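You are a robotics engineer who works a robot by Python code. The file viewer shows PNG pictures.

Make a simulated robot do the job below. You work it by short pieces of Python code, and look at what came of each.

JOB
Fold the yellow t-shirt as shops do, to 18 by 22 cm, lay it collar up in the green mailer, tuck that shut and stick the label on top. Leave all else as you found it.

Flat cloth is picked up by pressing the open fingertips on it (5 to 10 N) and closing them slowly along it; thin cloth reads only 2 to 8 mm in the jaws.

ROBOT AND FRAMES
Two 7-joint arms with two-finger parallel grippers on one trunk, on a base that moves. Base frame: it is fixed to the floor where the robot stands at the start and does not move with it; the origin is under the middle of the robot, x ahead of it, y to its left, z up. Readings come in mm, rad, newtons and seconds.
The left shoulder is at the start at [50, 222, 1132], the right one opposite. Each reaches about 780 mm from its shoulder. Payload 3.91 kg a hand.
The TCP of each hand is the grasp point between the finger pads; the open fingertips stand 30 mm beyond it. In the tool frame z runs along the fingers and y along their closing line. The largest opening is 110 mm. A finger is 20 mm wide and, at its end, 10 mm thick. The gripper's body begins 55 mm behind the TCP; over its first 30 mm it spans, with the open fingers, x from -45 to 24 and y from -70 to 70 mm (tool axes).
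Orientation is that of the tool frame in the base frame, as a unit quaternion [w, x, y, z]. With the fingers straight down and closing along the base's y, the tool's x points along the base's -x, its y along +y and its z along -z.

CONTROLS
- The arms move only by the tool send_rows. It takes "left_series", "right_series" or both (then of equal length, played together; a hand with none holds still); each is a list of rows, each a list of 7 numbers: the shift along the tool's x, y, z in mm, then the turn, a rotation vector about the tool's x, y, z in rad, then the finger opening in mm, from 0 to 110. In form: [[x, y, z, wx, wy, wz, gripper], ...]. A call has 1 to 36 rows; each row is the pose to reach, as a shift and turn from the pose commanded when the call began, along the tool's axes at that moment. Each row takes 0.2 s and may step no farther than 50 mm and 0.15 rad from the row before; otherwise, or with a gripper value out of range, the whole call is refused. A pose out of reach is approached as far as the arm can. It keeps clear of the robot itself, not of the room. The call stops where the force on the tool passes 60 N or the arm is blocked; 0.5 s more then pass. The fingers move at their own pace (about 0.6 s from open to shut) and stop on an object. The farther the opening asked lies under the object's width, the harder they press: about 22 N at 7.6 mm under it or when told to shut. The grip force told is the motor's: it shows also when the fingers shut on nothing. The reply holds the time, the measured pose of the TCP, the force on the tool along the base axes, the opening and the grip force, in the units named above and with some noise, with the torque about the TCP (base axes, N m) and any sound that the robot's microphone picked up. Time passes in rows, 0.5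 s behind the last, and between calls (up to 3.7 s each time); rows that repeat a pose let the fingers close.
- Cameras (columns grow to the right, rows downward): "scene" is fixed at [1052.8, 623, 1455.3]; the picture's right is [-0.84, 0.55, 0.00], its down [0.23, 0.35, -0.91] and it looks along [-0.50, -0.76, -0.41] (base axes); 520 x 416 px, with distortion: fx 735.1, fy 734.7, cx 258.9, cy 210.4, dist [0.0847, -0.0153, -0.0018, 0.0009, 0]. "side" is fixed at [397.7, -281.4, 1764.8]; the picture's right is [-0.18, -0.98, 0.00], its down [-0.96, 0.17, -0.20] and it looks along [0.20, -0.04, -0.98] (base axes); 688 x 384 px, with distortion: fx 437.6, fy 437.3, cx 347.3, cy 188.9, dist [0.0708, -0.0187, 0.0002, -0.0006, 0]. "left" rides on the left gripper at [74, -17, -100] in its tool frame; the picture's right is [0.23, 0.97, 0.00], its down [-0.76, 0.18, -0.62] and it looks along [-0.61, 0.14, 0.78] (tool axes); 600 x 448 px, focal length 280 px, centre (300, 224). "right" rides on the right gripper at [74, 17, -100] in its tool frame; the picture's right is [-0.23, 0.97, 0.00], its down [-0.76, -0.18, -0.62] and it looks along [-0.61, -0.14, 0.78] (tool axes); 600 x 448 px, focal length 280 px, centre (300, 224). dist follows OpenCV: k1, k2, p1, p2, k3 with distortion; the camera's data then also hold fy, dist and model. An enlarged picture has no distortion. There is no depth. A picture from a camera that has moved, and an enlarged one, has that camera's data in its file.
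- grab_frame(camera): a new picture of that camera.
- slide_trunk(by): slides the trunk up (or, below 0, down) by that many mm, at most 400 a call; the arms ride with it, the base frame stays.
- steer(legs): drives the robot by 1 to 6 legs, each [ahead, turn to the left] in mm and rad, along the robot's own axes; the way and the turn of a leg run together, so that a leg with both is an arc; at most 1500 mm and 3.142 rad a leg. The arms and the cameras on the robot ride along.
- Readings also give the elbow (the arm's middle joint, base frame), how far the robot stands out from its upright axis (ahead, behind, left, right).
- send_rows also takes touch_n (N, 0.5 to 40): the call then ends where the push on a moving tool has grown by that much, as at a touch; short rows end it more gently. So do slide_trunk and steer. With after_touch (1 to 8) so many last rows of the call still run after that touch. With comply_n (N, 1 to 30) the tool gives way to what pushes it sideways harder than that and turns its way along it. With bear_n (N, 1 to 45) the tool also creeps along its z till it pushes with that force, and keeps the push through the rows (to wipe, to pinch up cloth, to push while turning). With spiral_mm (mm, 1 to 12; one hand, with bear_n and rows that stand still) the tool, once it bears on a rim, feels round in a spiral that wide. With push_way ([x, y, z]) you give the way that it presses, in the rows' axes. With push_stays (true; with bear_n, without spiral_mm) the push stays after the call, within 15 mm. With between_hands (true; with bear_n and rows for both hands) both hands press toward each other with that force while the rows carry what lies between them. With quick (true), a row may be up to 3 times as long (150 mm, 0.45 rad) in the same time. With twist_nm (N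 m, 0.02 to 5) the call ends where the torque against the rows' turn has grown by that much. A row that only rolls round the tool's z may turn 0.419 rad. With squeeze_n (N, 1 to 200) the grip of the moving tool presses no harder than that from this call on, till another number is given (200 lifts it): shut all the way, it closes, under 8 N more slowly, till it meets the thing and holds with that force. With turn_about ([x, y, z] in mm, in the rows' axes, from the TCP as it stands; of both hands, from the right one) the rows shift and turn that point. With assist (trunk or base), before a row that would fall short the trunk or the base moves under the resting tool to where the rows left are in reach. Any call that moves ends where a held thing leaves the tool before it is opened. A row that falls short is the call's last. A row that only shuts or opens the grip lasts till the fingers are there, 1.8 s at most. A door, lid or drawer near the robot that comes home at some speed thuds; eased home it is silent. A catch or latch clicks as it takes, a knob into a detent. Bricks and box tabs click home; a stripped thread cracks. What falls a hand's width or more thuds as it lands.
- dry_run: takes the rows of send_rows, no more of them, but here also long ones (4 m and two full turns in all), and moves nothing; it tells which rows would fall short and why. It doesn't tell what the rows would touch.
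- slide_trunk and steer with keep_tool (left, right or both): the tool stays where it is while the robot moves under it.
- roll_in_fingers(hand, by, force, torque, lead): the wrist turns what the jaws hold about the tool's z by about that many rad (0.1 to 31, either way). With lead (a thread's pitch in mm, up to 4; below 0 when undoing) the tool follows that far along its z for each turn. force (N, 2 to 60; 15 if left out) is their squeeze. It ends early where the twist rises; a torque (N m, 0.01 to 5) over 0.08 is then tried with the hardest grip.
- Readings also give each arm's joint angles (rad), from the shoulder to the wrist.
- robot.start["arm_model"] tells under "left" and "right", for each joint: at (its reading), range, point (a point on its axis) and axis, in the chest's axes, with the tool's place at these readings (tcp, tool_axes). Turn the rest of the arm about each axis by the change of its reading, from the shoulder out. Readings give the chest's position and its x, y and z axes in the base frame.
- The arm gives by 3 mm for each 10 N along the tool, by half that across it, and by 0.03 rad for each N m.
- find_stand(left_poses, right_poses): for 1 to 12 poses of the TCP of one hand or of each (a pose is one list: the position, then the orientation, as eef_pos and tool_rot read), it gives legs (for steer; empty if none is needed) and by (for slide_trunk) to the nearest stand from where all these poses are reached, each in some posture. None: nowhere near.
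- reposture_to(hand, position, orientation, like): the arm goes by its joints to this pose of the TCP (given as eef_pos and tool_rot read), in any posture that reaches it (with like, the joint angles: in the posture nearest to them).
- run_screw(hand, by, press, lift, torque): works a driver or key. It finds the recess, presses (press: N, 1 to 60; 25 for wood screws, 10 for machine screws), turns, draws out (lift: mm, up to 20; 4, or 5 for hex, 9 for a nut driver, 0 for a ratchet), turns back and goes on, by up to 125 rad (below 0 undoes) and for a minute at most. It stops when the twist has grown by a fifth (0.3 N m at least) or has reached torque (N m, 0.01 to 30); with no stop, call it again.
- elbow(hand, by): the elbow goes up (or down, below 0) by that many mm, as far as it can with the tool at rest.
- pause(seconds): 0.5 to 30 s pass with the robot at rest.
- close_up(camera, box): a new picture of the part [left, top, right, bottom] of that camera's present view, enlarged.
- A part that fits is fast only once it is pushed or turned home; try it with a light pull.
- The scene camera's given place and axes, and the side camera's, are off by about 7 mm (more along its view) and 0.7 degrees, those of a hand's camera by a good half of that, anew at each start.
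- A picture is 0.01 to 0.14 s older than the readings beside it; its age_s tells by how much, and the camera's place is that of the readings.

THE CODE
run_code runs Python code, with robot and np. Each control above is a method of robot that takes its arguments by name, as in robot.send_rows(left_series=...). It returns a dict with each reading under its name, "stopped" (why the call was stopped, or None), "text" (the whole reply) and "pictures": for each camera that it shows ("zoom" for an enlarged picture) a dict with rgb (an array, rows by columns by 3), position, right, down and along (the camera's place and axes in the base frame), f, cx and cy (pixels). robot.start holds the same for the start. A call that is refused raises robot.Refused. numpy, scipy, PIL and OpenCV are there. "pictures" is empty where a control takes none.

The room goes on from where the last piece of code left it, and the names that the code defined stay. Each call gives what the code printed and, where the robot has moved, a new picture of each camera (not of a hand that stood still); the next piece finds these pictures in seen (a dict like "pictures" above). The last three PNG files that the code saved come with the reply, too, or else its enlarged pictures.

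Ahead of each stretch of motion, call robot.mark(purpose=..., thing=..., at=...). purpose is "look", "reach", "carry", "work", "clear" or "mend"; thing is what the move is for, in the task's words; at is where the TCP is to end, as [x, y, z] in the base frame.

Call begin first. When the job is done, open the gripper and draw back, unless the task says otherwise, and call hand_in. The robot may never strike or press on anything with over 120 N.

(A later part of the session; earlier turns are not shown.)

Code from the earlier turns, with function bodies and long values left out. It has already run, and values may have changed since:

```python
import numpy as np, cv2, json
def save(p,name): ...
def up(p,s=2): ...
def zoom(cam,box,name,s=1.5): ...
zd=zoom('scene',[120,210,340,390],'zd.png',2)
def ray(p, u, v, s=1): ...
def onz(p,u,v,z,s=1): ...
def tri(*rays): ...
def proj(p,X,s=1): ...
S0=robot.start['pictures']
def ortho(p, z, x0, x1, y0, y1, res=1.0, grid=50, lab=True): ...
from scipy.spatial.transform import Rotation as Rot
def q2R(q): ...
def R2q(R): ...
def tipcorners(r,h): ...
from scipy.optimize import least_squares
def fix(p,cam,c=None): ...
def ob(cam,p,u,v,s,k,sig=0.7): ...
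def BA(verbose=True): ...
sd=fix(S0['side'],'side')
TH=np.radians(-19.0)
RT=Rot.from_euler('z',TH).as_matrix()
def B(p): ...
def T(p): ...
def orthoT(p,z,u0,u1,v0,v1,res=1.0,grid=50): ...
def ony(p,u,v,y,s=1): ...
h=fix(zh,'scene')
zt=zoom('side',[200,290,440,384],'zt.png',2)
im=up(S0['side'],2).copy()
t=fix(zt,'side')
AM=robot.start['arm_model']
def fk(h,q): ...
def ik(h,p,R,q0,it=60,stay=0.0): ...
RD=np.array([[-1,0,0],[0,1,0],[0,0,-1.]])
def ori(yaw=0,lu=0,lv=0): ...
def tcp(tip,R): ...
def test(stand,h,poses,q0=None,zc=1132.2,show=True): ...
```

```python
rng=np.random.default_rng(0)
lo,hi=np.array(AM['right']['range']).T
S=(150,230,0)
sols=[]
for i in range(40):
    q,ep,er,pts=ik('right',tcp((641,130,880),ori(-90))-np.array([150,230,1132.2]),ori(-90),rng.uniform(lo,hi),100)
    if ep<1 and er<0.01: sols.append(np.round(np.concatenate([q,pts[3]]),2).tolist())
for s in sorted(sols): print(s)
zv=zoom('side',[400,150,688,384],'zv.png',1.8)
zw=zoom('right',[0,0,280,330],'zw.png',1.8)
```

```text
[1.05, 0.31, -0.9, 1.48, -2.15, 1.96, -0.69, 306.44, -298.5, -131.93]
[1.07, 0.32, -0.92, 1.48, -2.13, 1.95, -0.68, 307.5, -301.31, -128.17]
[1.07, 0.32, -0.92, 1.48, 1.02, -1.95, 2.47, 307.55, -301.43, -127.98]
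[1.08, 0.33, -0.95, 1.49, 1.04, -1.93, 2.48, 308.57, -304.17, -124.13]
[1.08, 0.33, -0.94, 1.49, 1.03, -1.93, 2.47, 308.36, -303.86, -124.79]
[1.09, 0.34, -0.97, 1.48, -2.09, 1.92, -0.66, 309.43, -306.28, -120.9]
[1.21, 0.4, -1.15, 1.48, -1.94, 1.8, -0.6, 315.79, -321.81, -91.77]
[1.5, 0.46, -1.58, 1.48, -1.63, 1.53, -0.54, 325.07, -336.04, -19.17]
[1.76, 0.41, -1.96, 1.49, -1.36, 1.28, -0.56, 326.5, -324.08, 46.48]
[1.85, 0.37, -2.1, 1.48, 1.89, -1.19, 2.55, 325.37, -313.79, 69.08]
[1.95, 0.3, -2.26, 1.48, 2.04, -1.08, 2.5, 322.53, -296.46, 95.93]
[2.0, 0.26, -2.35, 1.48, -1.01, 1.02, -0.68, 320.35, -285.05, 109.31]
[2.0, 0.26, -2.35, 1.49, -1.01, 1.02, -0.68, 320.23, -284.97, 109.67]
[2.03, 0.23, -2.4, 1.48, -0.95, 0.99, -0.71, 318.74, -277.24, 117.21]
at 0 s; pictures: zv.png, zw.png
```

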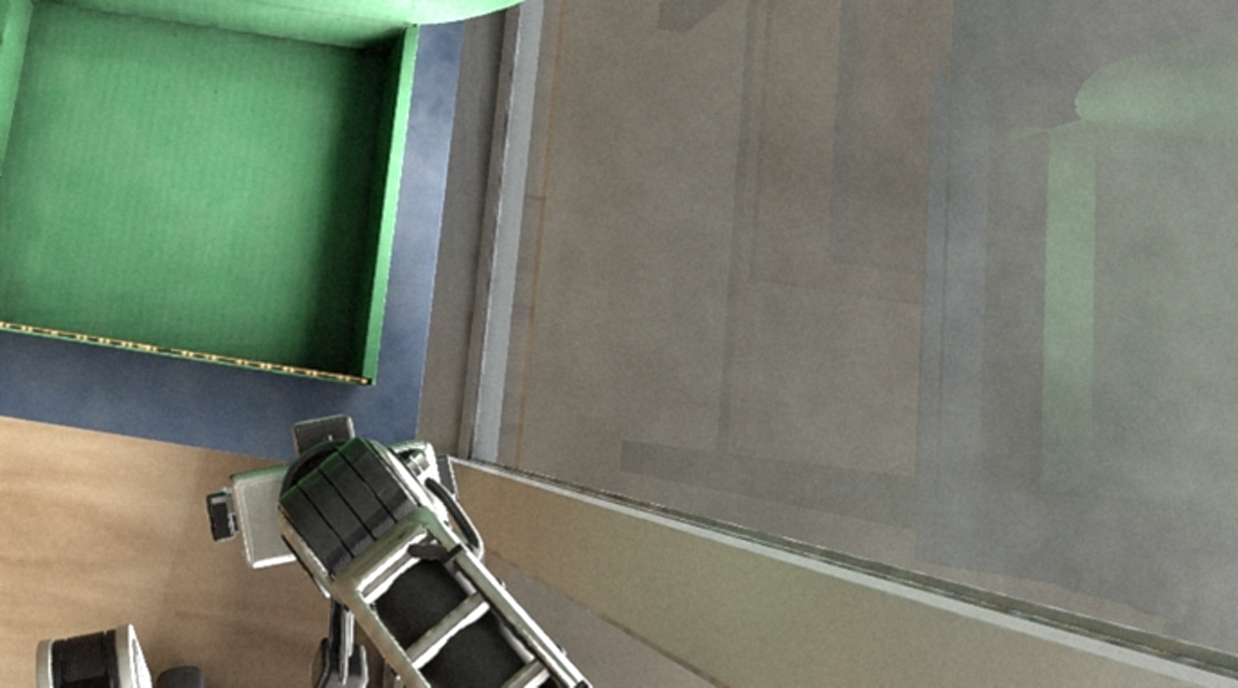

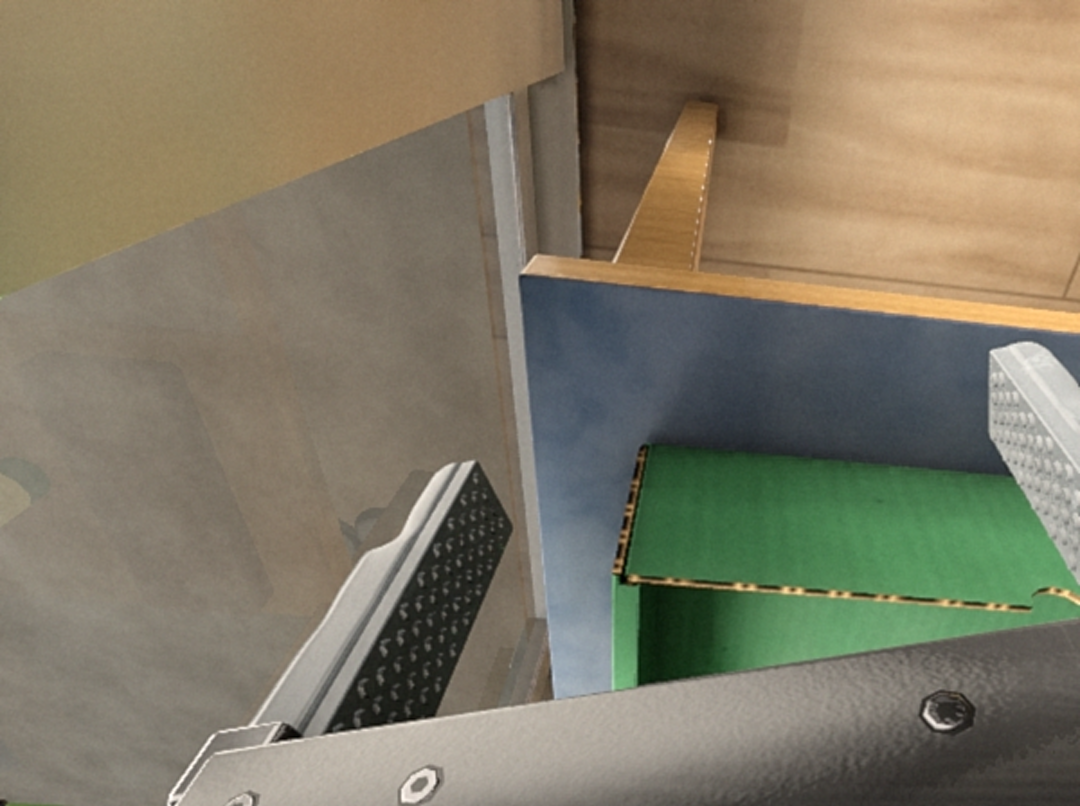

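```python
def vline(obs):
    A=[];b=[]
    for p,u,v,s in obs:
        o,d=ray(p,u,v,s);n=np.array([-d[1],d[0]]);n/=np.linalg.norm(n);A.append(n);b.append(n@o[:2])
    x=np.linalg.lstsq(np.array(A),np.array(b),rcond=None)[0];return T([x[0],x[1],0])
v_=fix(zv,'side');d_=fix(zd,'scene');w_=fix(zw,'right')
print('post edge far',vline([(v_,900,590,1.8),(d_,707,30,2)]),vline([(w_,250,200,1.8),(d_,707,30,2)]))
print('frame/glass edge',vline([(v_,900,575,1.8),(d_,668,30,2)]))
print('post edge near',vline([(v_,700,675,1.8),(d_,858,150,2)]))
print('sill',T(onz(w_,580,200,0,1.8)),T(onz(w_,515,100,0,1.8)),T(onz(w_,485,105,0,1.8)),T(onz(v_,470,450,0,1.8)),T(onz(v_,500,450,0,1.8)),T(onz(v_,500,10,0,1.8)))
print('post foot',T(onz(w_,563,68,0,1.8)))
```

```text
post edge far [ 426.2 -419.1    0. ] [ 425.7 -420.9    0. ]
frame/glass edge [ 421.6 -507.9    0. ]
post edge near [ 356.4 -409.     0. ]
sill [ 575.7 -415.     0. ] [ 466.3 -494.6    0. ] [ 476.  -533.7    0. ] [ 433.  -489.3    0. ] [ 438.8 -528.5    0. ] [1040.8 -467.7    0. ]
post foot [ 425.5 -431.4    0. ]
at 0 s; pictures: none, as the robot has not moved
```

```python
S=(140,240,0)
qr=test(S,'right',[((620,135,930),ori(90))],q0=[1.76,0.41,-1.96,1.49,1.78,-1.28,-0.56])
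q0=np.array(AM['right']['at']);c=np.array([140,240,1132.2])
for t in np.linspace(0,1,11):
    P,Q,pts,_=fk('right',q0+(qr-q0)*t);print(round(t,1),P+c,Q[:,2].round(2).tolist(),pts[3]+c)
test(S,'right',[((641,130,803),ori(90)),((641,130,985),ori(90)),((480,130,806),ori(90,-20)),((660,130,803),ori(90)),((490,130,970),ori(90)),((660,130,806),ori(90,8)),((645,330,803),ori(0)),((645,330,1040),ori(0)),((495,330,803),ori(0,-10)),((495,330,1040),ori(0,-10))],q0=qr)
test(S,'left',[((641,515,803),ori(90)),((641,515,985),ori(90)),((480,515,806),ori(90,-20)),((660,515,803),ori(90)),((490,515,970),ori(90)),((660,515,806),ori(90,8)),((495,330,803),ori(0,-10)),((495,330,1040),ori(0,-10))])
```

```text
right (620, 135, 930) err 0 0.00 [1.86, 0.46, -1.92, 1.55, 1.84, -1.36, -0.55] elbow [ 456.1  -96.5 1203.9]
0.0 [460.8 -98.2 948. ] [-0.0, -0.0, -1.0] [ 273.2 -176.4 1342.8]
0.1 [ 466.3 -136.7  955.4] [0.09, 0.1, -0.99] [ 222.3 -219.2 1310.5]
0.2 [ 469.  -153.9  944.5] [0.15, 0.22, -0.96] [ 189.6 -251.5 1260.4]
0.3 [ 478.2 -146.4  923. ] [0.18, 0.35, -0.92] [ 180.8 -272.1 1201.9]
0.4 [ 496.5 -115.6  901.1] [0.17, 0.48, -0.86] [ 197.1 -280.1 1145.7]
0.5 [520.7 -67.3 887.4] [0.11, 0.57, -0.81] [ 235.1 -275.5 1101.7]
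0.6 [544.8 -10.3 885.1] [0.02, 0.61, -0.8] [ 287.8 -258.7 1077.9]
0.7 [564.9  45.7 892.8] [-0.07, 0.57, -0.82] [ 345.8 -230.8 1078.2]
0.8 [581.3  91.8 907.5] [-0.13, 0.45, -0.89] [ 398.7 -193.3 1102.7]
0.9 [598.3 122.1 928.5] [-0.11, 0.25, -0.96] [ 437.7 -147.8 1147. ]
1.0 [620. 135. 960.] [0.0, 0.0, -1.0] [ 456.1  -96.5 1203.9]
right (641, 130, 803) err 0 0.00 [1.62, 0.38, -2.02, 1.38, 1.7, -1.16, -0.61] elbow [ 473.2  -75.8 1136.4]
right (641, 130, 985) err 0 0.00 [1.93, 0.43, -1.88, 1.42, 1.92, -1.48, -0.65] elbow [ 453.   -88.3 1224.7]
right (480, 130, 806) err 0 0.00 [1.72, 0.5, -2.24, 2.32, 0.88, -1.18, 0.45] elbow [ 456.9 -112.2 1161. ]
right (660, 130, 803) err 0 0.00 [1.66, 0.31, -2.11, 1.27, 1.82, -1.11, -0.7] elbow [ 478.4  -57.2 1146.9]
right (490, 130, 970) err 0 0.00 [2.16, 0.6, -2.01, 2.1, 1.96, -1.27, -0.24] elbow [ 407.3 -135.6 1267.3]
right (660, 130, 806) err 0 0.00 [1.61, 0.25, -2.08, 1.07, 1.97, -1.26, -0.85] elbow [ 483.1  -37.7 1134.6]
right (645, 330, 803) err 0 0.00 [1.58, -0.32, -2.21, 0.72, 2.09, -1.18, 0.92] elbow [ 468.1  125.3 1124.2]
right (645, 330, 1040) err 0 0.00 [2.01, -0.29, -2.0, 0.67, 2.26, -1.59, 0.87] elbow [ 447.4  119.8 1243.1]
right (495, 330, 803) err 0 0.00 [2.0, -0.36, -2.34, 1.66, 1.84, -0.72, 1.8] elbow [ 444.1  136.6 1233.7]
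right (495, 330, 1040) err 0 0.00 [2.38, -0.08, -1.92, 1.64, 2.22, -1.2, 1.48] elbow [ 399.7   59.5 1340.2]
left (641, 515, 803) err 0 0.00 [1.75, 0.72, -2.23, 1.44, -1.34, 1.06, -0.95] elbow [ 423.5  645.5 1161.1]
left (641, 515, 985) err 0 0.00 [2.1, 0.76, -2.14, 1.48, -1.18, 1.43, -0.99] elbow [ 391.   656.1 1237. ]
left (480, 515, 806) err 0 0.00 [1.92, 1.25, -2.51, 2.39, -2.35, 0.99, -0.19] elbow [ 292.9  741.4 1152.9]
left (660, 515, 803) err 0 0.00 [1.76, 0.64, -2.29, 1.33, -1.24, 1.03, -1.03] elbow [ 435.4  628.5 1164.9]
left (490, 515, 970) err 0 0.00 [2.44, 1.11, -2.37, 2.17, -1.27, 1.4, -0.69] elbow [ 294.   722.5 1234. ]
left (660, 515, 806) err 0 0.00 [1.72, 0.55, -2.29, 1.14, -1.08, 1.19, -1.17] elbow [ 450.6  605.1 1156.9]
left (495, 330, 803) err 0 0.00 [1.91, 0.33, -2.36, 2.13, -1.87, 0.88, -1.29] elbow [ 465.1  544.3 1213.1]
left (495, 330, 1040) err 0 0.00 [2.43, 0.52, -2.03, 2.11, -1.08, 1.23, -1.77] elbow [ 369.9  595.7 1329. ]
at 0 s; pictures: none, as the robot has not moved
```

```python
last=robot.start
def stand(r=None):
    r=r or last; x,y,a=r['robot x, y, heading']; p=T([x,y,0]); return p[0],p[1],np.degrees(a-TH)
def arc(s,leg):
    u,v,h=s;h=np.radians(h);d,t=leg
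    if abs(t)<1e-6: return u+d*np.cos(h),v+d*np.sin(h),np.degrees(h)
    return u+d/t*(np.sin(h+t)-np.sin(h)),v-d/t*(np.cos(h+t)-np.cos(h)),np.degrees(h+t)
def plan_drive(goal,a1=60,a3=60,L0=200,t0=None):
    s0=stand()
    def legs(x): return [[a1,x[0]],[x[1],0],[a3,np.radians(goal[2]-s0[2])-x[0]]]
    def f(x):
        s=s0
        for l in legs(x): s=arc(s,l)
        return [s[0]-goal[0],s[1]-goal[1]]
    if t0 is None: t0=np.arctan2(goal[1]-s0[1],goal[0]-s0[0])-np.radians(s0[2])
    x=least_squares(f,[t0,L0]).x
    return [[float(a),float(b)] for a,b in legs(x)]
def pose(h,r=None):
    r=r or last; return T(r[h+'_eef_pos']),RT.T@q2R(r[h+'_tool_rot'])
def tip(h,r=None):
    p,R=pose(h,r); return p+30*R[:,2]
def show(r=None):
    r=r or last
    print('t',r['clock'],'stopped',r['stopped'],'stand',np.array(stand(r)),'chest z',r['chest position'][2])
    for h in('left','right'):
        p,R=pose(h,r)
        print(' ',h,'tip',tip(h,r),'z',R[:,2].round(2).tolist(),'x',R[:,0].round(2).tolist(),'w',r[h+'_grip_width'],'gf',r[h+'_grip_force'],'F',T(r[h+'_wrist_force']),'elbow',T(r[h+'_elbow']),'q',np.round(r[h+'_joint angles'],2).tolist())
    ex=[l for l in r['text'].split('\n') if not any(l.startswith(k) for k in('clock','left_','right_','trunk travel','robot x','stands out','chest'))]
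    print('  ',ex)
def mark(purpose,thing,at): robot.mark(purpose=purpose,thing=thing,at=[float(a) for a in B(at)])
legs=plan_drive((140,240,0));print(legs)
mark('reach','yellow t-shirt',(641,515,833))
last=robot.steer(legs=legs[:2]);show();print(last['stands out'])
```

```text
[[60.0, 0.9209644449845911], [174.63360704711422, 0.0], [60.0, -1.2545770028635137]]
t 4.2 stopped None stand [ 95.1 207.6  71.5] chest z 1132.2
  left tip [225.9 586.4 939.9] z [0.0, 0.0, -1.0] x [-0.31, -0.95, 0.0] w 109.9 gf 0.0 F [ 0.7 -0.9 -0.3] elbow [ -54.6  601.  1227. ] q [1.92, 0.21, -1.88, 1.68, -1.25, 1.31, -1.77]
  right tip [516.  404.3 918. ] z [0.0, -0.0, -1.0] x [-0.31, -0.95, 0.0] w 109.9 gf 0.1 F [ 0.1  0.7 -0.8] elbow [ 532.5  201.3 1342. ] q [-0.29, 2.44, -0.13, 2.23, 2.12, -0.75, 0.48]
   []
[450.0, 290.0, 320.0, 490.0]
at 4 s; pictures: scene, right, left, side
```

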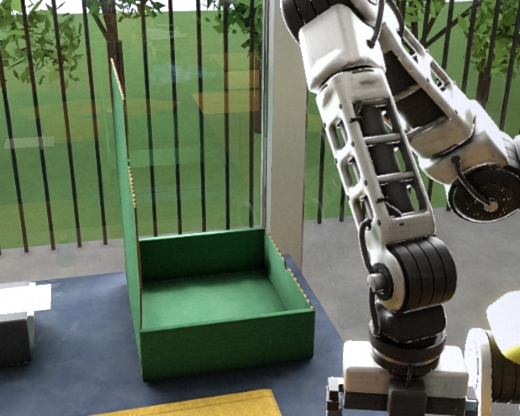

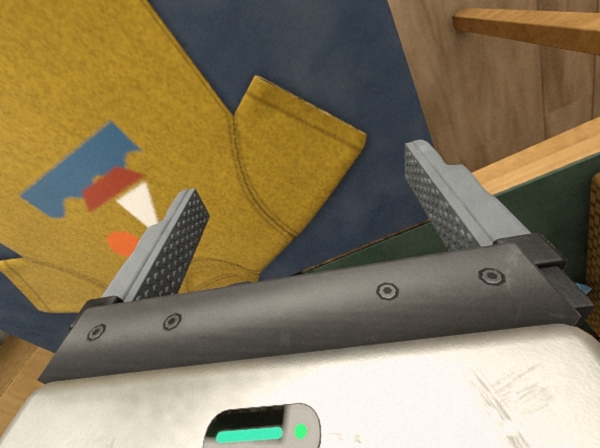

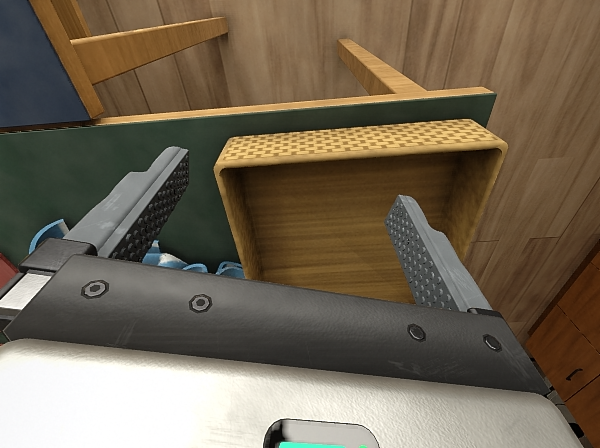

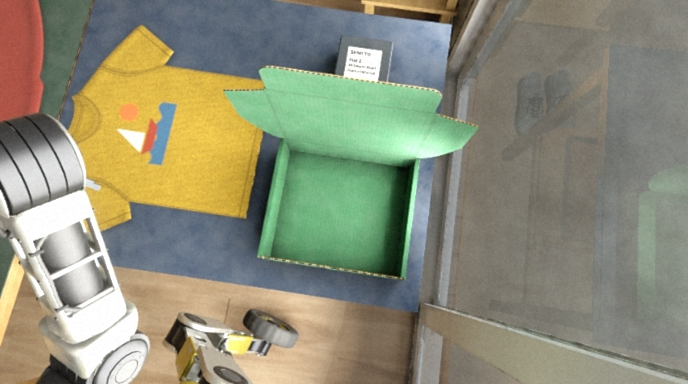

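```python
pr=fix(seen['right'],'right')
for n,uv in(('cuff low (530,360)',(255,75)),('tip (473,449)',(367,136)),('armpit (565,373)',(233,113)),('sail tip',(115,197))): print(n,T(onz(pr,*uv,803)))
su,sv,hd=stand();Rs=Rot.from_euler('z',hd,degrees=True).as_matrix();c=np.array([su,sv,1132.2])
tgt=np.array([400,-190,960-1132.2])
qr,ep,er,_=ik('right',tgt,ori(90),[2.0,0.6,-2.0,1.9,1.8,-1.3,-0.3]);print(qr.round(2).tolist(),ep,er)
q0=np.array(last['right_joint angles'])
for t in np.linspace(0,1,11):
    P,Q,pts,_=fk('right',q0+(qr-q0)*t);print(round(t,1),Rs@P+c,(Rs@Q[:,2]).round(2).tolist(),Rs@pts[3]+c)
pl=fix(seen['left'],'left')
for z in (800,860,900): print(z,T(onz(pl,215,168,z)),T(onz(pl,222,137,z)),T(onz(pl,503,145,z)))
```

```text
cuff low (530,360) [530.8 360.1 803. ]
tip (473,449) [474.4 451.2 803. ]
armpit (565,373) [564.4 373.9 803. ]
sail tip [724.7 376.9 803. ]
[2.01, 0.82, -2.05, 1.99, 1.79, -1.32, -0.5] 0.14704988998377128 0.000209255262495929
0.0 [517.6 404.8 948. ] [0.0, -0.0, -1.0] [ 532.6  201.7 1342.5]
0.1 [547.7 388.8 957.4] [-0.05, 0.09, -0.99] [ 550.   139.9 1318.9]
0.2 [557.2 379.3 951.2] [-0.13, 0.18, -0.98] [ 565.7   95.  1278.5]
0.3 [548.4 383.  936.5] [-0.24, 0.24, -0.94] [ 580.5   72.3 1229. ]
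0.4 [525.2 400.2 921.8] [-0.35, 0.27, -0.9] [ 594.4   73.3 1179.5]
0.5 [492.2 426.1 913. ] [-0.44, 0.26, -0.86] [ 606.6   96.3 1138.9]
0.6 [455.4 453.8 911.9] [-0.5, 0.21, -0.84] [ 615.5  136.1 1114.2]
0.7 [421.5 478.  917.1] [-0.49, 0.13, -0.86] [ 619.2  185.4 1110.1]
0.8 [397.9 497.1 926.2] [-0.41, 0.05, -0.91] [ 615.6  235.8 1127.6]
0.9 [390.3 512.5 939.2] [-0.24, 0.01, -0.97] [ 602.8  279.2 1164.7]
1.0 [402.  526.7 960. ] [-0.0, -0.0, -1.0] [ 579.6  308.9 1216.2]
800 [318.2 638.  800. ] [302.2 605.6 800. ] [ 24.5 637.2 800. ]
860 [295.5 609.  860. ] [283.  583.9 860. ] [ 67.6 608.4 860. ]
900 [280.3 589.7 900. ] [270.3 569.4 900. ] [ 96.3 589.2 900. ]
at 4 s; pictures: none, as the robot has not moved
```

```python
tgt=np.array([420,-200,970-1132.2])
qr,ep,er,_=ik('right',tgt,ori(90),qr)
mark('reach','yellow t-shirt',(641,130,833))
last=robot.reposture_to(hand='right',position=[float(a) for a in B(Rs@tgt+c)],orientation=[float(a) for a in R2q(RT@Rs@ori(90))],like=[float(a) for a in qr]);show()
if not last['stopped']:
    last=robot.steer(legs=[[60.0,float(np.radians(-stand()[2]))]]);show();print(last['stands out'])
```

```text
t 9.2 stopped None stand [ 95.3 208.   71.5] chest z 1132.3
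  left tip [226.1 587.  940. ] z [0.0, 0.0, -1.0] x [-0.31, -0.95, 0.0] w 109.9 gf 0.0 F [ 1.7 -1.8  1.3] elbow [ -54.6  601.  1227. ] q [1.92, 0.21, -1.88, 1.68, -1.25, 1.31, -1.77]
  right tip [418.2 542.7 940.1] z [0.01, -0.0, -1.0] x [0.95, -0.31, 0.01] w 109.9 gf 0.1 F [-1.1  1.1 -1.7] elbow [ 578.5  310.2 1214. ] q [2.0, 0.82, -2.02, 1.9, 1.81, -1.37, -0.58]
   []
t 12.7 stopped None stand [137.6 238.    1.1] chest z 1132.2
  left tip [542.6 240.1 939.7] z [0.0, 0.0, -1.0] x [-1.0, -0.02, 0.0] w 109.9 gf 0.1 F [-0.9 -1.8  1.1] elbow [ 464.3  509.9 1227. ] q [1.92, 0.21, -1.88, 1.68, -1.25, 1.31, -1.77]
  right tip [564.7  44.3 940.2] z [-0.0, -0.0, -1.0] x [0.01, -1.0, 0.0] w 109.9 gf 0.0 F [ 0.2  0.8 -1.8] elbow [ 397.8 -184.6 1214. ] q [2.0, 0.82, -2.01, 1.9, 1.81, -1.37, -0.57]
   []
[490.0, 290.0, 320.0, 500.0]
at 13 s; pictures: scene, right, left, side
```

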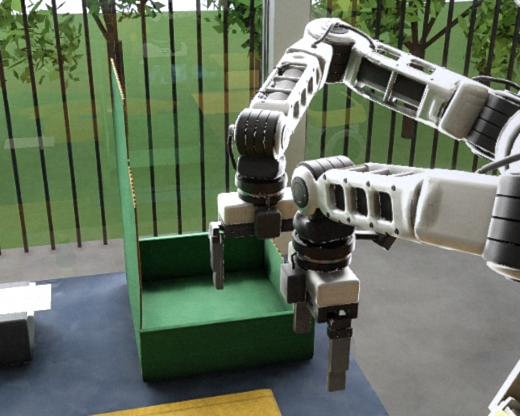

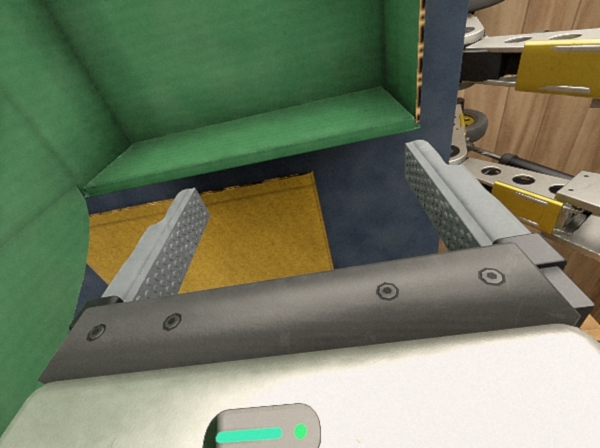

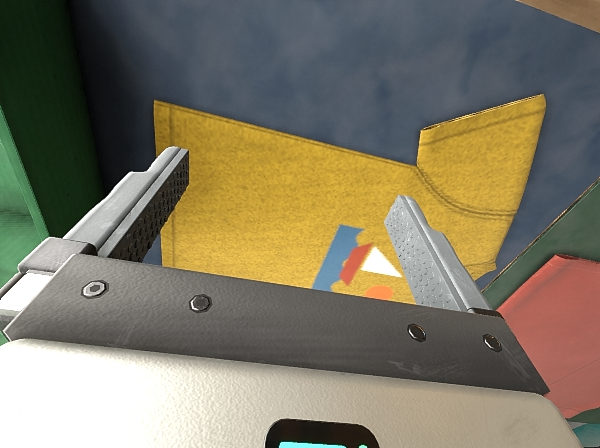

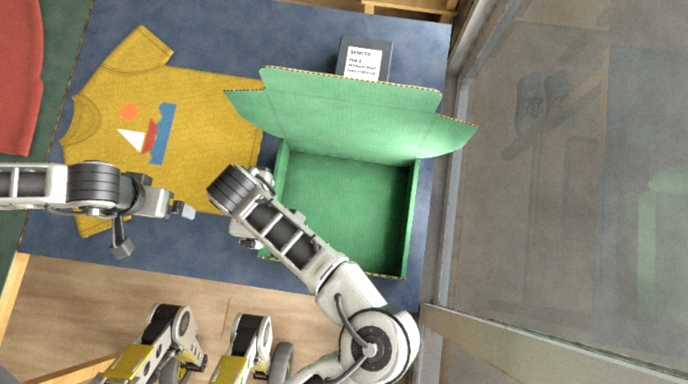

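```python
from scipy.interpolate import PchipInterpolator
from scipy.spatial.transform import Slerp
def build(W,step=35,astep=0.12,n=None,ease=True,lin=False,base=None):
    """W: {hand:[(tip,R,opening),...]} in table axes -> {hand:[(tcp,R,w)]}, rows"""
    K={}
    for h,ws in W.items():
        p0,R0=(base or {}).get(h) or pose(h)
        K[h]=[(p0+30*R0[:,2],R0,GW.get(h,last[h+'_grip_width']))]+[(np.array(t,float),R,w) for t,R,w in ws]
    m=len(next(iter(K.values())));s=[0]
    for i in range(1,m):
        c=0.3
        for h,k in K.items():
            c=max(c,np.linalg.norm(k[i][0]-k[i-1][0])/step,np.linalg.norm(Rot.from_matrix(k[i-1][1].T@k[i][1]).as_rotvec())/astep)
        s.append(s[-1]+c)
    s=np.array(s)
    N=n or int(np.ceil(s[-1]))+(2 if ease else 0)
    while True:
        v=np.ones(N)
        if ease and N>=4: v[0]=v[-1]=0.35; v[1]=v[-2]=0.75
        ss=np.minimum(np.cumsum(v)/v.sum()*s[-1],s[-1])
        out={};rows={};ok=True
        for h,k in K.items():
            Pk=np.array([a[0] for a in k])
            P=np.stack([np.interp(ss,s,Pk[:,j]) for j in range(3)],1) if lin else PchipInterpolator(s,Pk)(ss)
            Rk=Slerp(s,Rot.from_matrix([a[1] for a in k]))(ss).as_matrix()
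            w=np.interp(ss,s,[a[2] for a in k])
            p0,R0=k[0][0]-30*k[0][1][:,2],k[0][1]
            out[h]=[(P[i]-30*Rk[i][:,2],Rk[i],w[i]) for i in range(N)]
            r=np.array([np.concatenate([R0.T@(p-p0),Rot.from_matrix(R0.T@R).as_rotvec(),[np.clip(ww,0,110)]]) for p,R,ww in out[h]])
            d=np.diff(np.vstack([np.zeros(7),r]),axis=0)
            if np.linalg.norm(d[:,:3],axis=1).max()>49 or np.linalg.norm(d[:,3:6],axis=1).max()>0.147: ok=False
            rows[h+'_series']=r.round(4).tolist()
        if ok: return out,rows
        N+=1
GW={'left':110,'right':110}
def send(rows,**kw):
    global last
    last=robot.send_rows(**rows,**kw)
    for k,v in rows.items(): GW[k.split('_')[0]]=v[-1][6]
    show(); return last
def dry(rows):
    r=robot.dry_run(**rows); print('DRY',r['text'][:900]); return r
def go(W,step=35,astep=0.12,n=None,ease=True,lin=False,base=None,check=False,**kw):
    out,rows=build(W,step,astep,n,ease,lin,base)
    print('rows',len(next(iter(rows.values()))))
    if check: return dry(rows)
    return send(rows,**kw)
UN=643.5
W={'left':[((615,450,880),ori(72),60),((UN,514,813),ori(90),44)],'right':[((622,118,905),ori(90),60),((UN,132,813),ori(90),44)]}
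go(W,check=True)
```

```text
rows 16
DRY every row is in reach
at 13 s; pictures: scene, side
```

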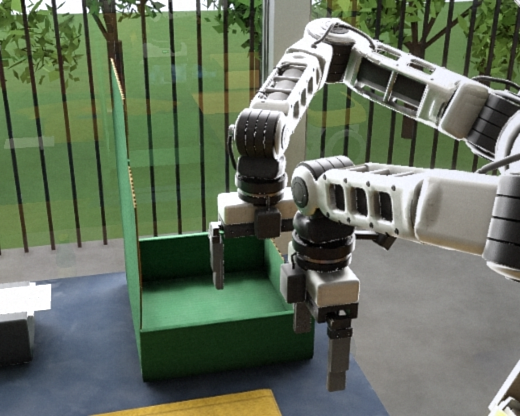

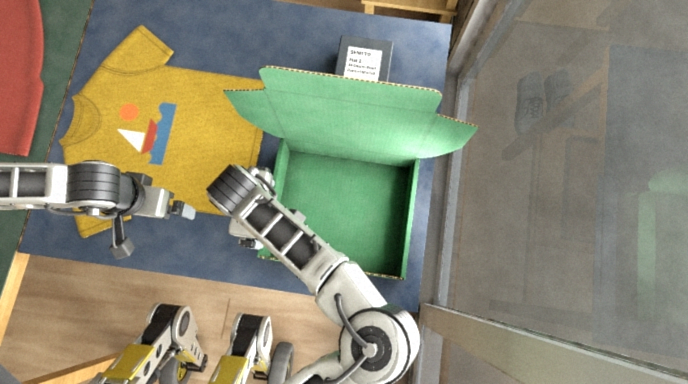

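```python
robot.mark(purpose='reach',thing='yellow t-shirt',at=[float(a) for a in B((UN,514,833))])
go(W)
```

```text
rows 16
t 16.5 stopped None stand [137.6 238.    1. ] chest z 1132.2
  left tip [643.  514.2 812.3] z [0.0, 0.0, -1.0] x [0.0, -1.0, -0.0] w 43.0 gf 0.0 F [-1.1 -2.   1.6] elbow [ 418.3  646.4 1156. ] q [1.72, 0.71, -2.15, 1.42, -1.37, 1.12, -0.96]
  right tip [644.  132.2 812.6] z [0.0, -0.0, -1.0] x [-0.0, -1.0, 0.0] w 43.0 gf 0.0 F [0.1 0.6 0.8] elbow [ 477.   -73.7 1147. ] q [1.66, 0.39, -2.04, 1.39, 1.73, -1.15, -0.6]
   ["left joints allow a turn about the tool's z of: [1.92, -4.014]", "right joints allow a turn about the tool's z of: [3.665, -2.269]"]
at 17 s; pictures: scene, right, left, side
```

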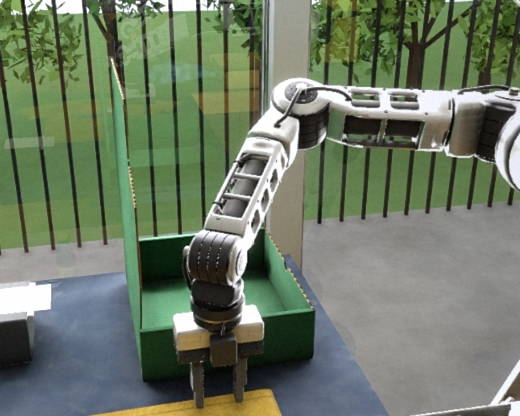

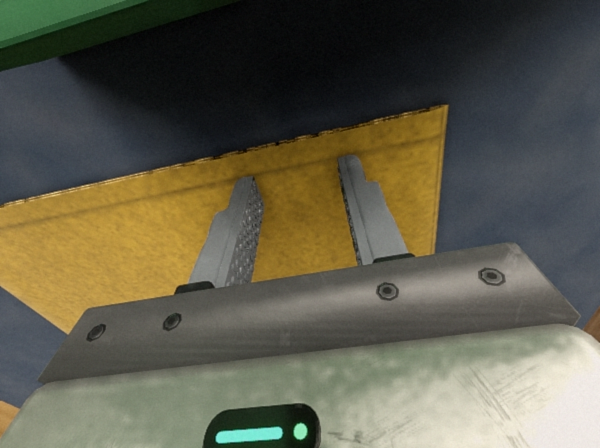

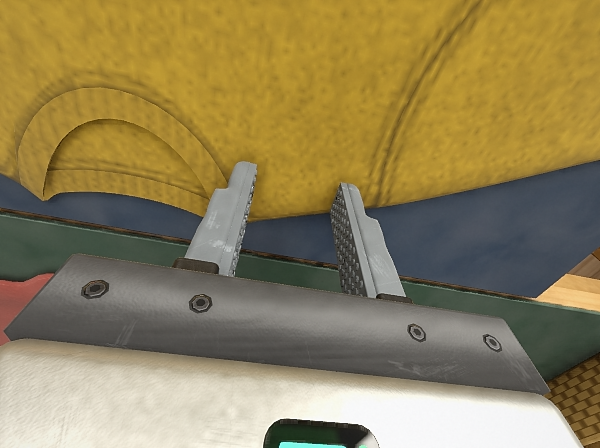

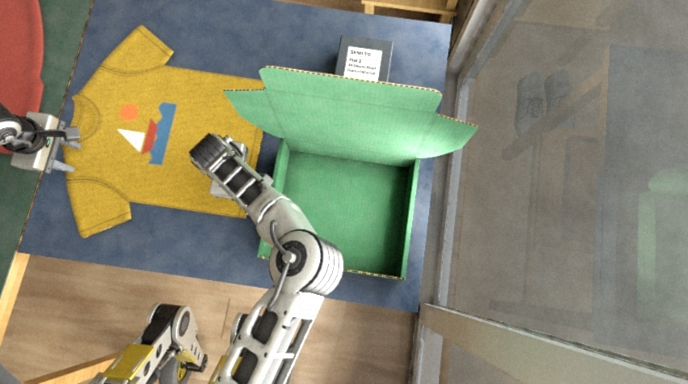

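```python
def pinch(hands,w0=44,down=6,force=7,wait=5,dw=4.5):
    rows=[[0,0,down/2,0,0,0,w0],[0,0,down,0,0,0,w0]]+[[0,0,down,0,0,0,w0]]*wait
    w=w0
    while w>0:
        w=max(0,w-dw) if w-dw>3 else 0; rows.append([0,0,down,0,0,0,w])
    rows+=[[0,0,down,0,0,0,0]]
    return send({h+'_series':rows for h in hands},bear_n=force)
mark('work','yellow t-shirt',(UN,514,832))
pinch(['left','right'])
```

```text
t 26.9 stopped None stand [137.6 238.    1. ] chest z 1132.3
  left tip [643.8 513.5 802.2] z [0.0, -0.01, -1.0] x [-0.0, -1.0, 0.01] w 4.3 gf 22.3 F [-0.6 -2.9  7.4] elbow [ 420.9  645.2 1149. ] q [1.69, 0.7, -2.14, 1.4, -1.38, 1.1, -0.97]
  right tip [644.6 132.4 802.8] z [0.01, 0.0, -1.0] x [0.0, -1.0, -0.0] w 4.3 gf 7.7 F [1.5 2.4 7.7] elbow [ 477.9  -73.4 1138. ] q [1.62, 0.39, -2.04, 1.38, 1.71, -1.14, -0.6]
   ["left joints allow a turn about the tool's z of: [1.92, -4.014]", "right joints allow a turn about the tool's z of: [3.665, -2.269]"]
at 27 s; pictures: scene, right, left, side
```

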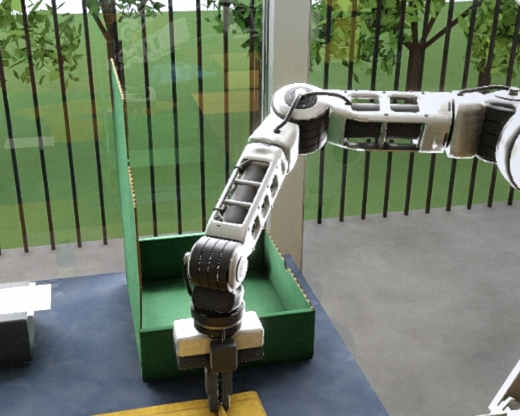

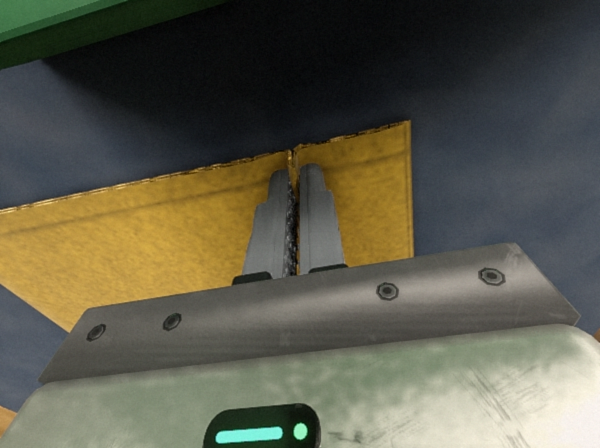

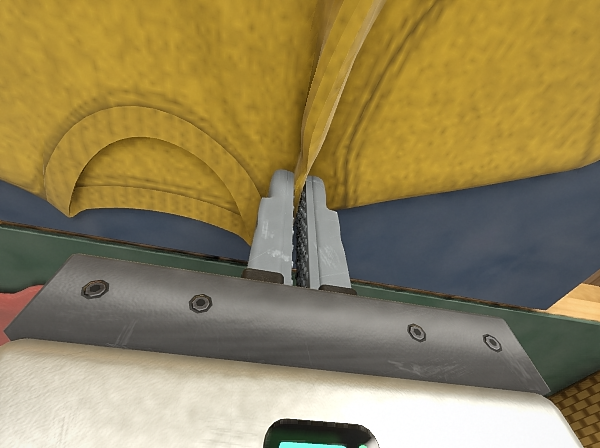

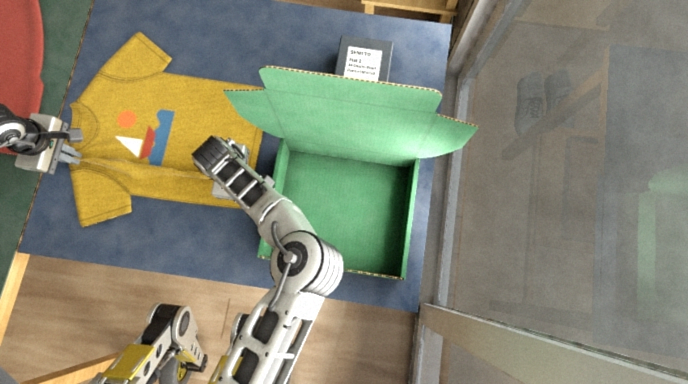

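```python
mark('work','yellow t-shirt',(UN,514,1005))
go({'left':[((UN,515,975),ori(90),0)],'right':[((UN,131,975),ori(90),0)]},step=22)
z=zoom('scene',[100,240,340,416],'z1.png',1.6)
z=zoom('side',[40,60,280,260],'z2.png',1.6)
```

```text
rows 10
t 29.4 stopped None stand [137.6 238.    1. ] chest z 1132.8
  left tip [643.5 514.7 970.6] z [-0.0, 0.01, -1.0] x [0.0, -1.0, -0.01] w 4.3 gf 22.1 F [ 0.  -0.6 -2.7] elbow [ 393.9  656.1 1222. ] q [2.01, 0.75, -2.06, 1.45, -1.24, 1.44, -0.99]
  right tip [643.8 131.3 970.7] z [-0.01, -0.0, -1.0] x [0.0, -1.0, 0.0] w 4.1 gf 7.4 F [ 1.  -0.1 -2.1] elbow [ 459.4  -87.2 1220. ] q [1.91, 0.44, -1.9, 1.43, 1.91, -1.45, -0.64]
   ["left joints allow a turn about the tool's z of: [1.92, -4.014]", "right joints allow a turn about the tool's z of: [3.84, -2.269]"]
at 30 s; pictures: scene, right, left, side, z1.png, z2.png
```

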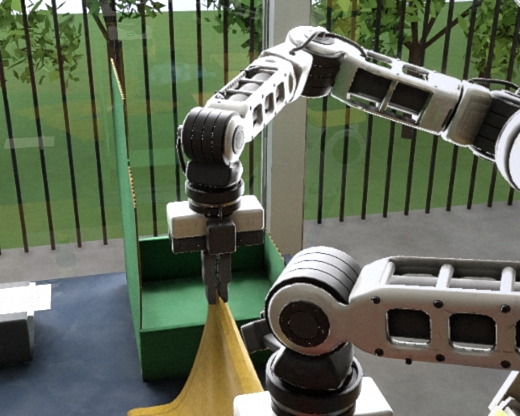

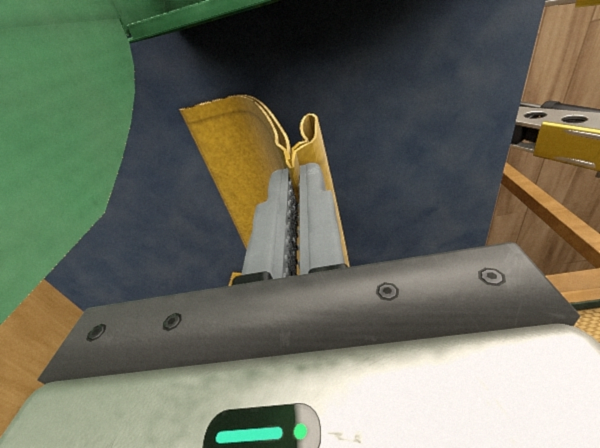

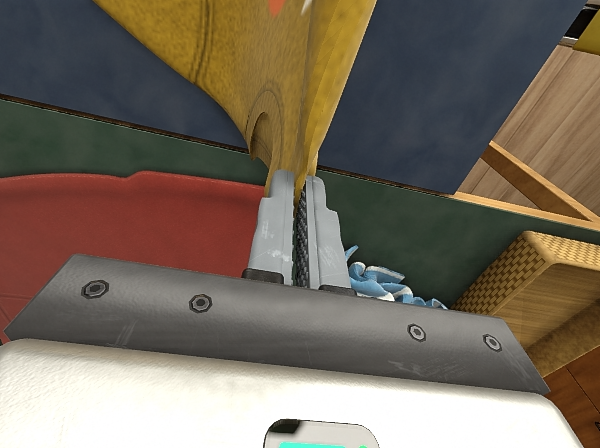

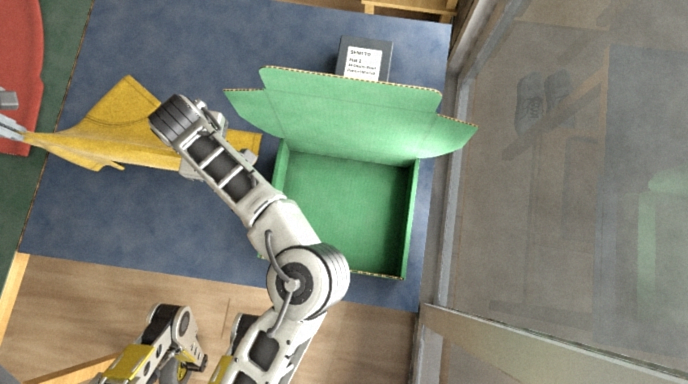

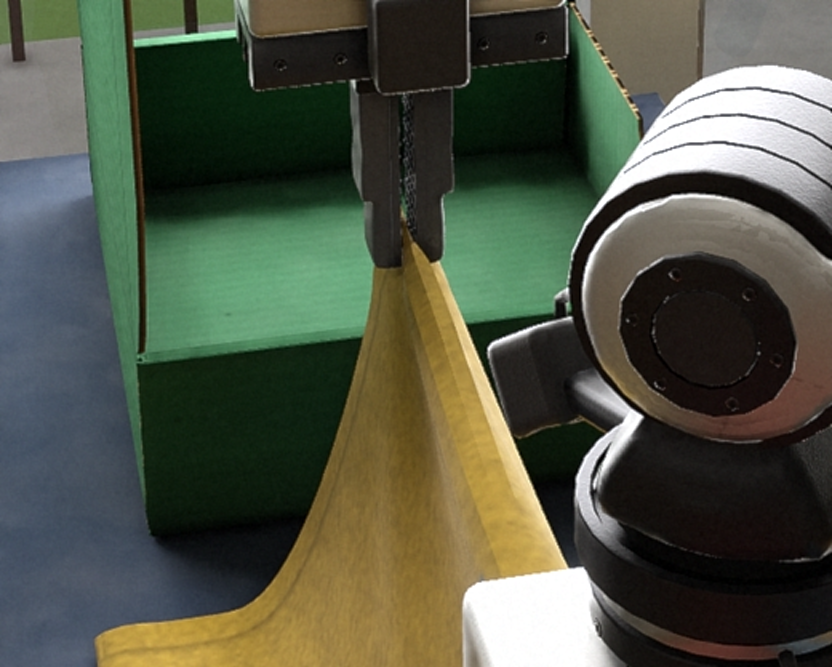

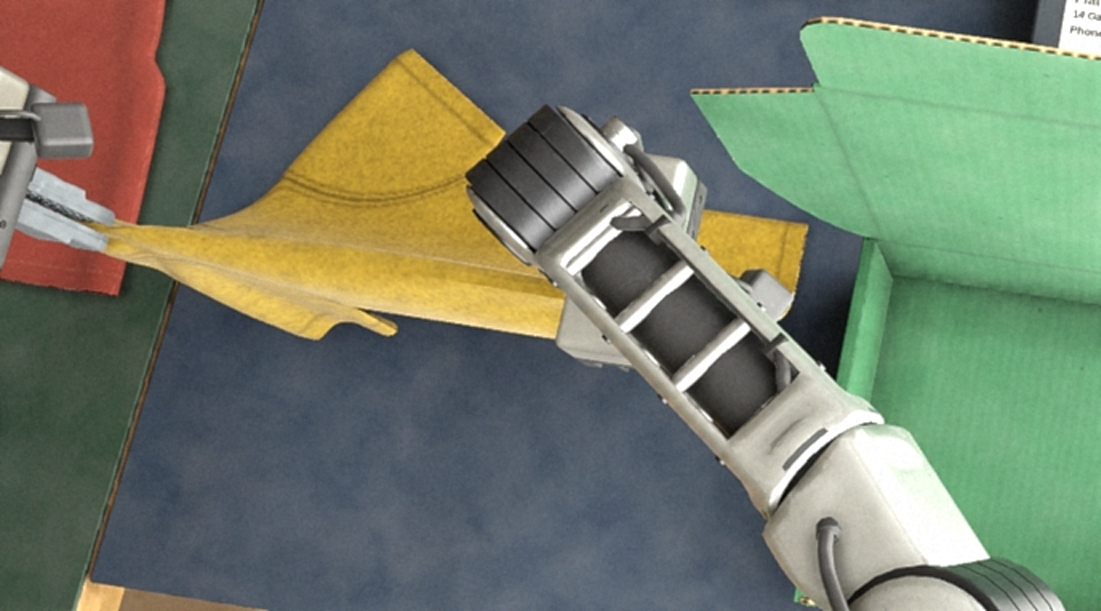

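```python
z1=zoom('right',[220,80,360,200],'z1.png',1.8)
z2=zoom('left',[200,0,420,200],'z2.png',1.8)
z3=zoom('side',[60,130,160,190],'z3.png',1.6)
```

```text
at 30 s; pictures: z1.png, z2.png, z3.png
```

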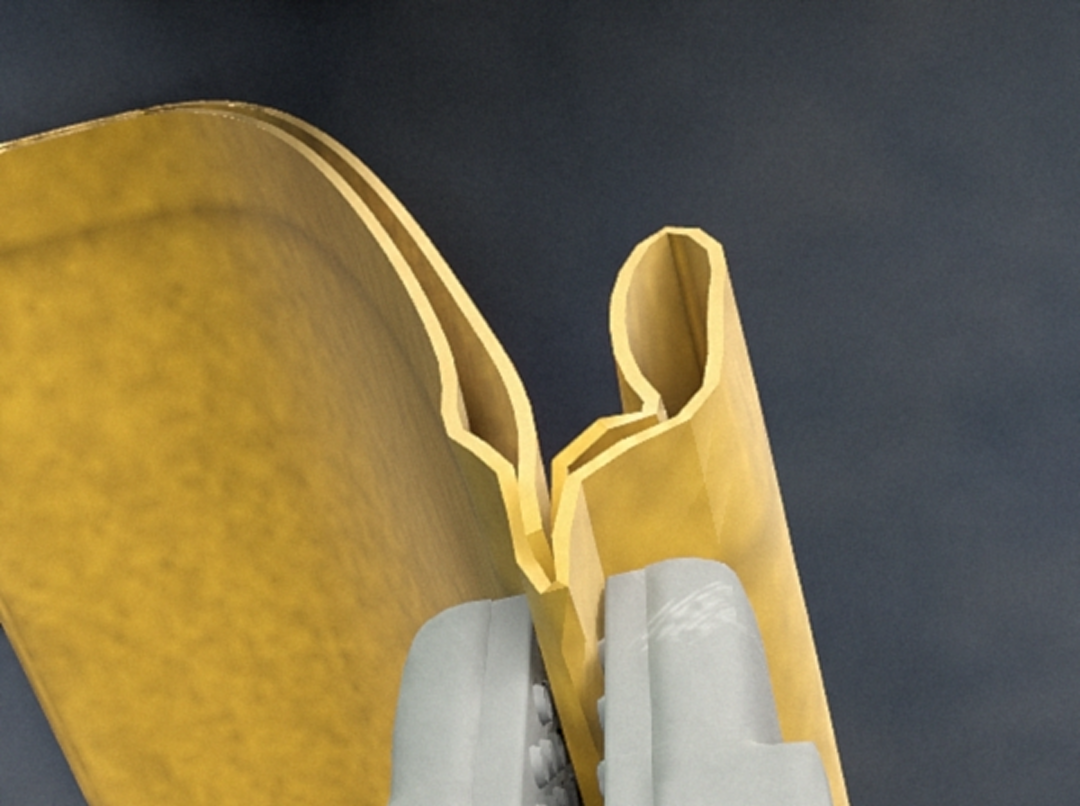

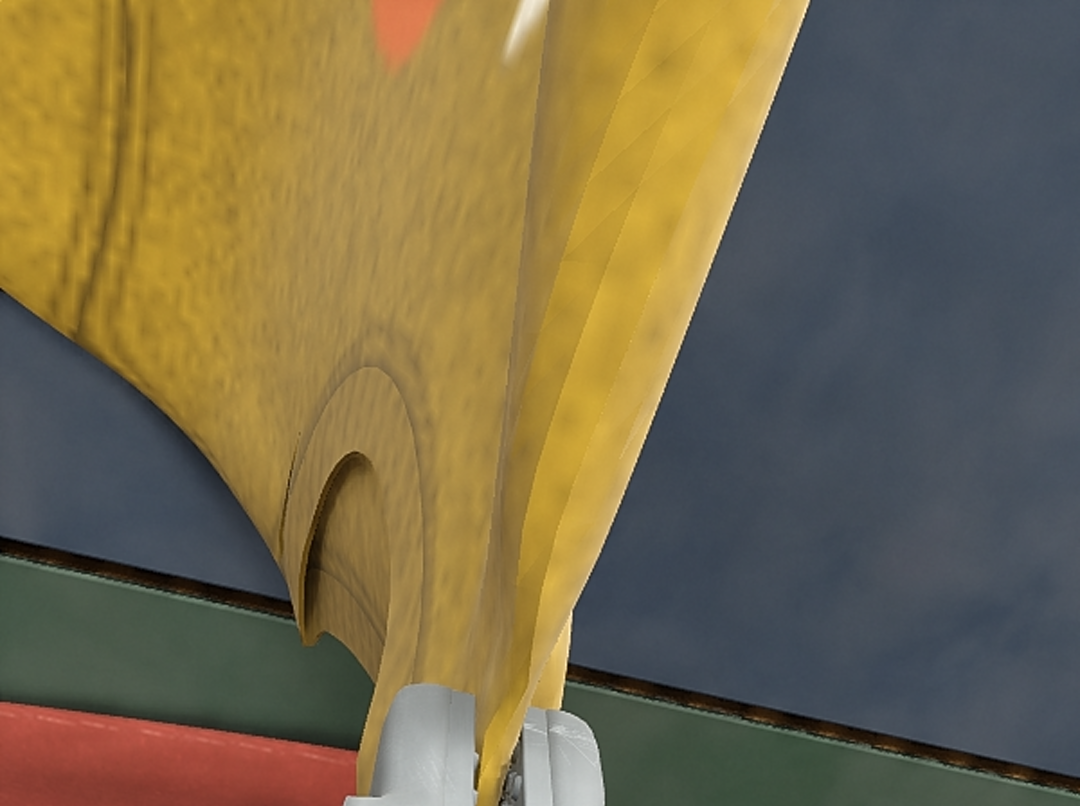

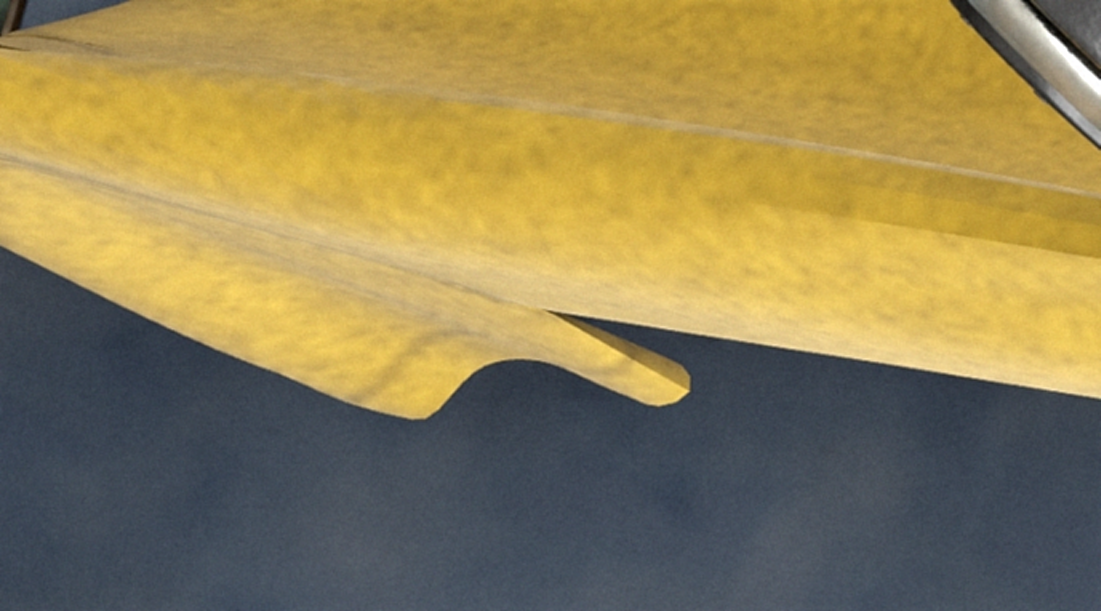

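```python
p=fix(z3,'side')
for z in(803,820,850,880): print(z,T(onz(p,422,418,z,1.6)),T(onz(p,680,400,z,1.6)))
p=fix(z1,'right')
o,d=ray(p,685,229,1.8);o=T(o);d=T(d)
for v in(113,118,125): print('seam',o+d*(v-o[1])/d[1])
o,d=ray(p,548,590,1.8);o=T(o);d=T(d)
for v in(113,118,125): print('apex',o+d*(v-o[1])/d[1])
save(orthoT(fix(seen['side'],'side'),803,420,1030,40,620,0.6),'o2.png')
```

```text
803 [623.  459.2 803. ] [635.4 403.5 803. ]
820 [620.2 448.8 820. ] [632.4 394.1 820. ]
850 [615.4 430.5 850. ] [627.1 377.5 850. ]
880 [610.5 412.2 880. ] [621.9 360.9 880. ]
seam [631.6 113.  920. ]
seam [632.  118.  903.6]
seam [632.6 125.  880.7]
apex [643.4 113.  987.7]
apex [644.9 118.  977.5]
apex [647.  125.  963.1]
at 30 s; pictures: o2.png
```

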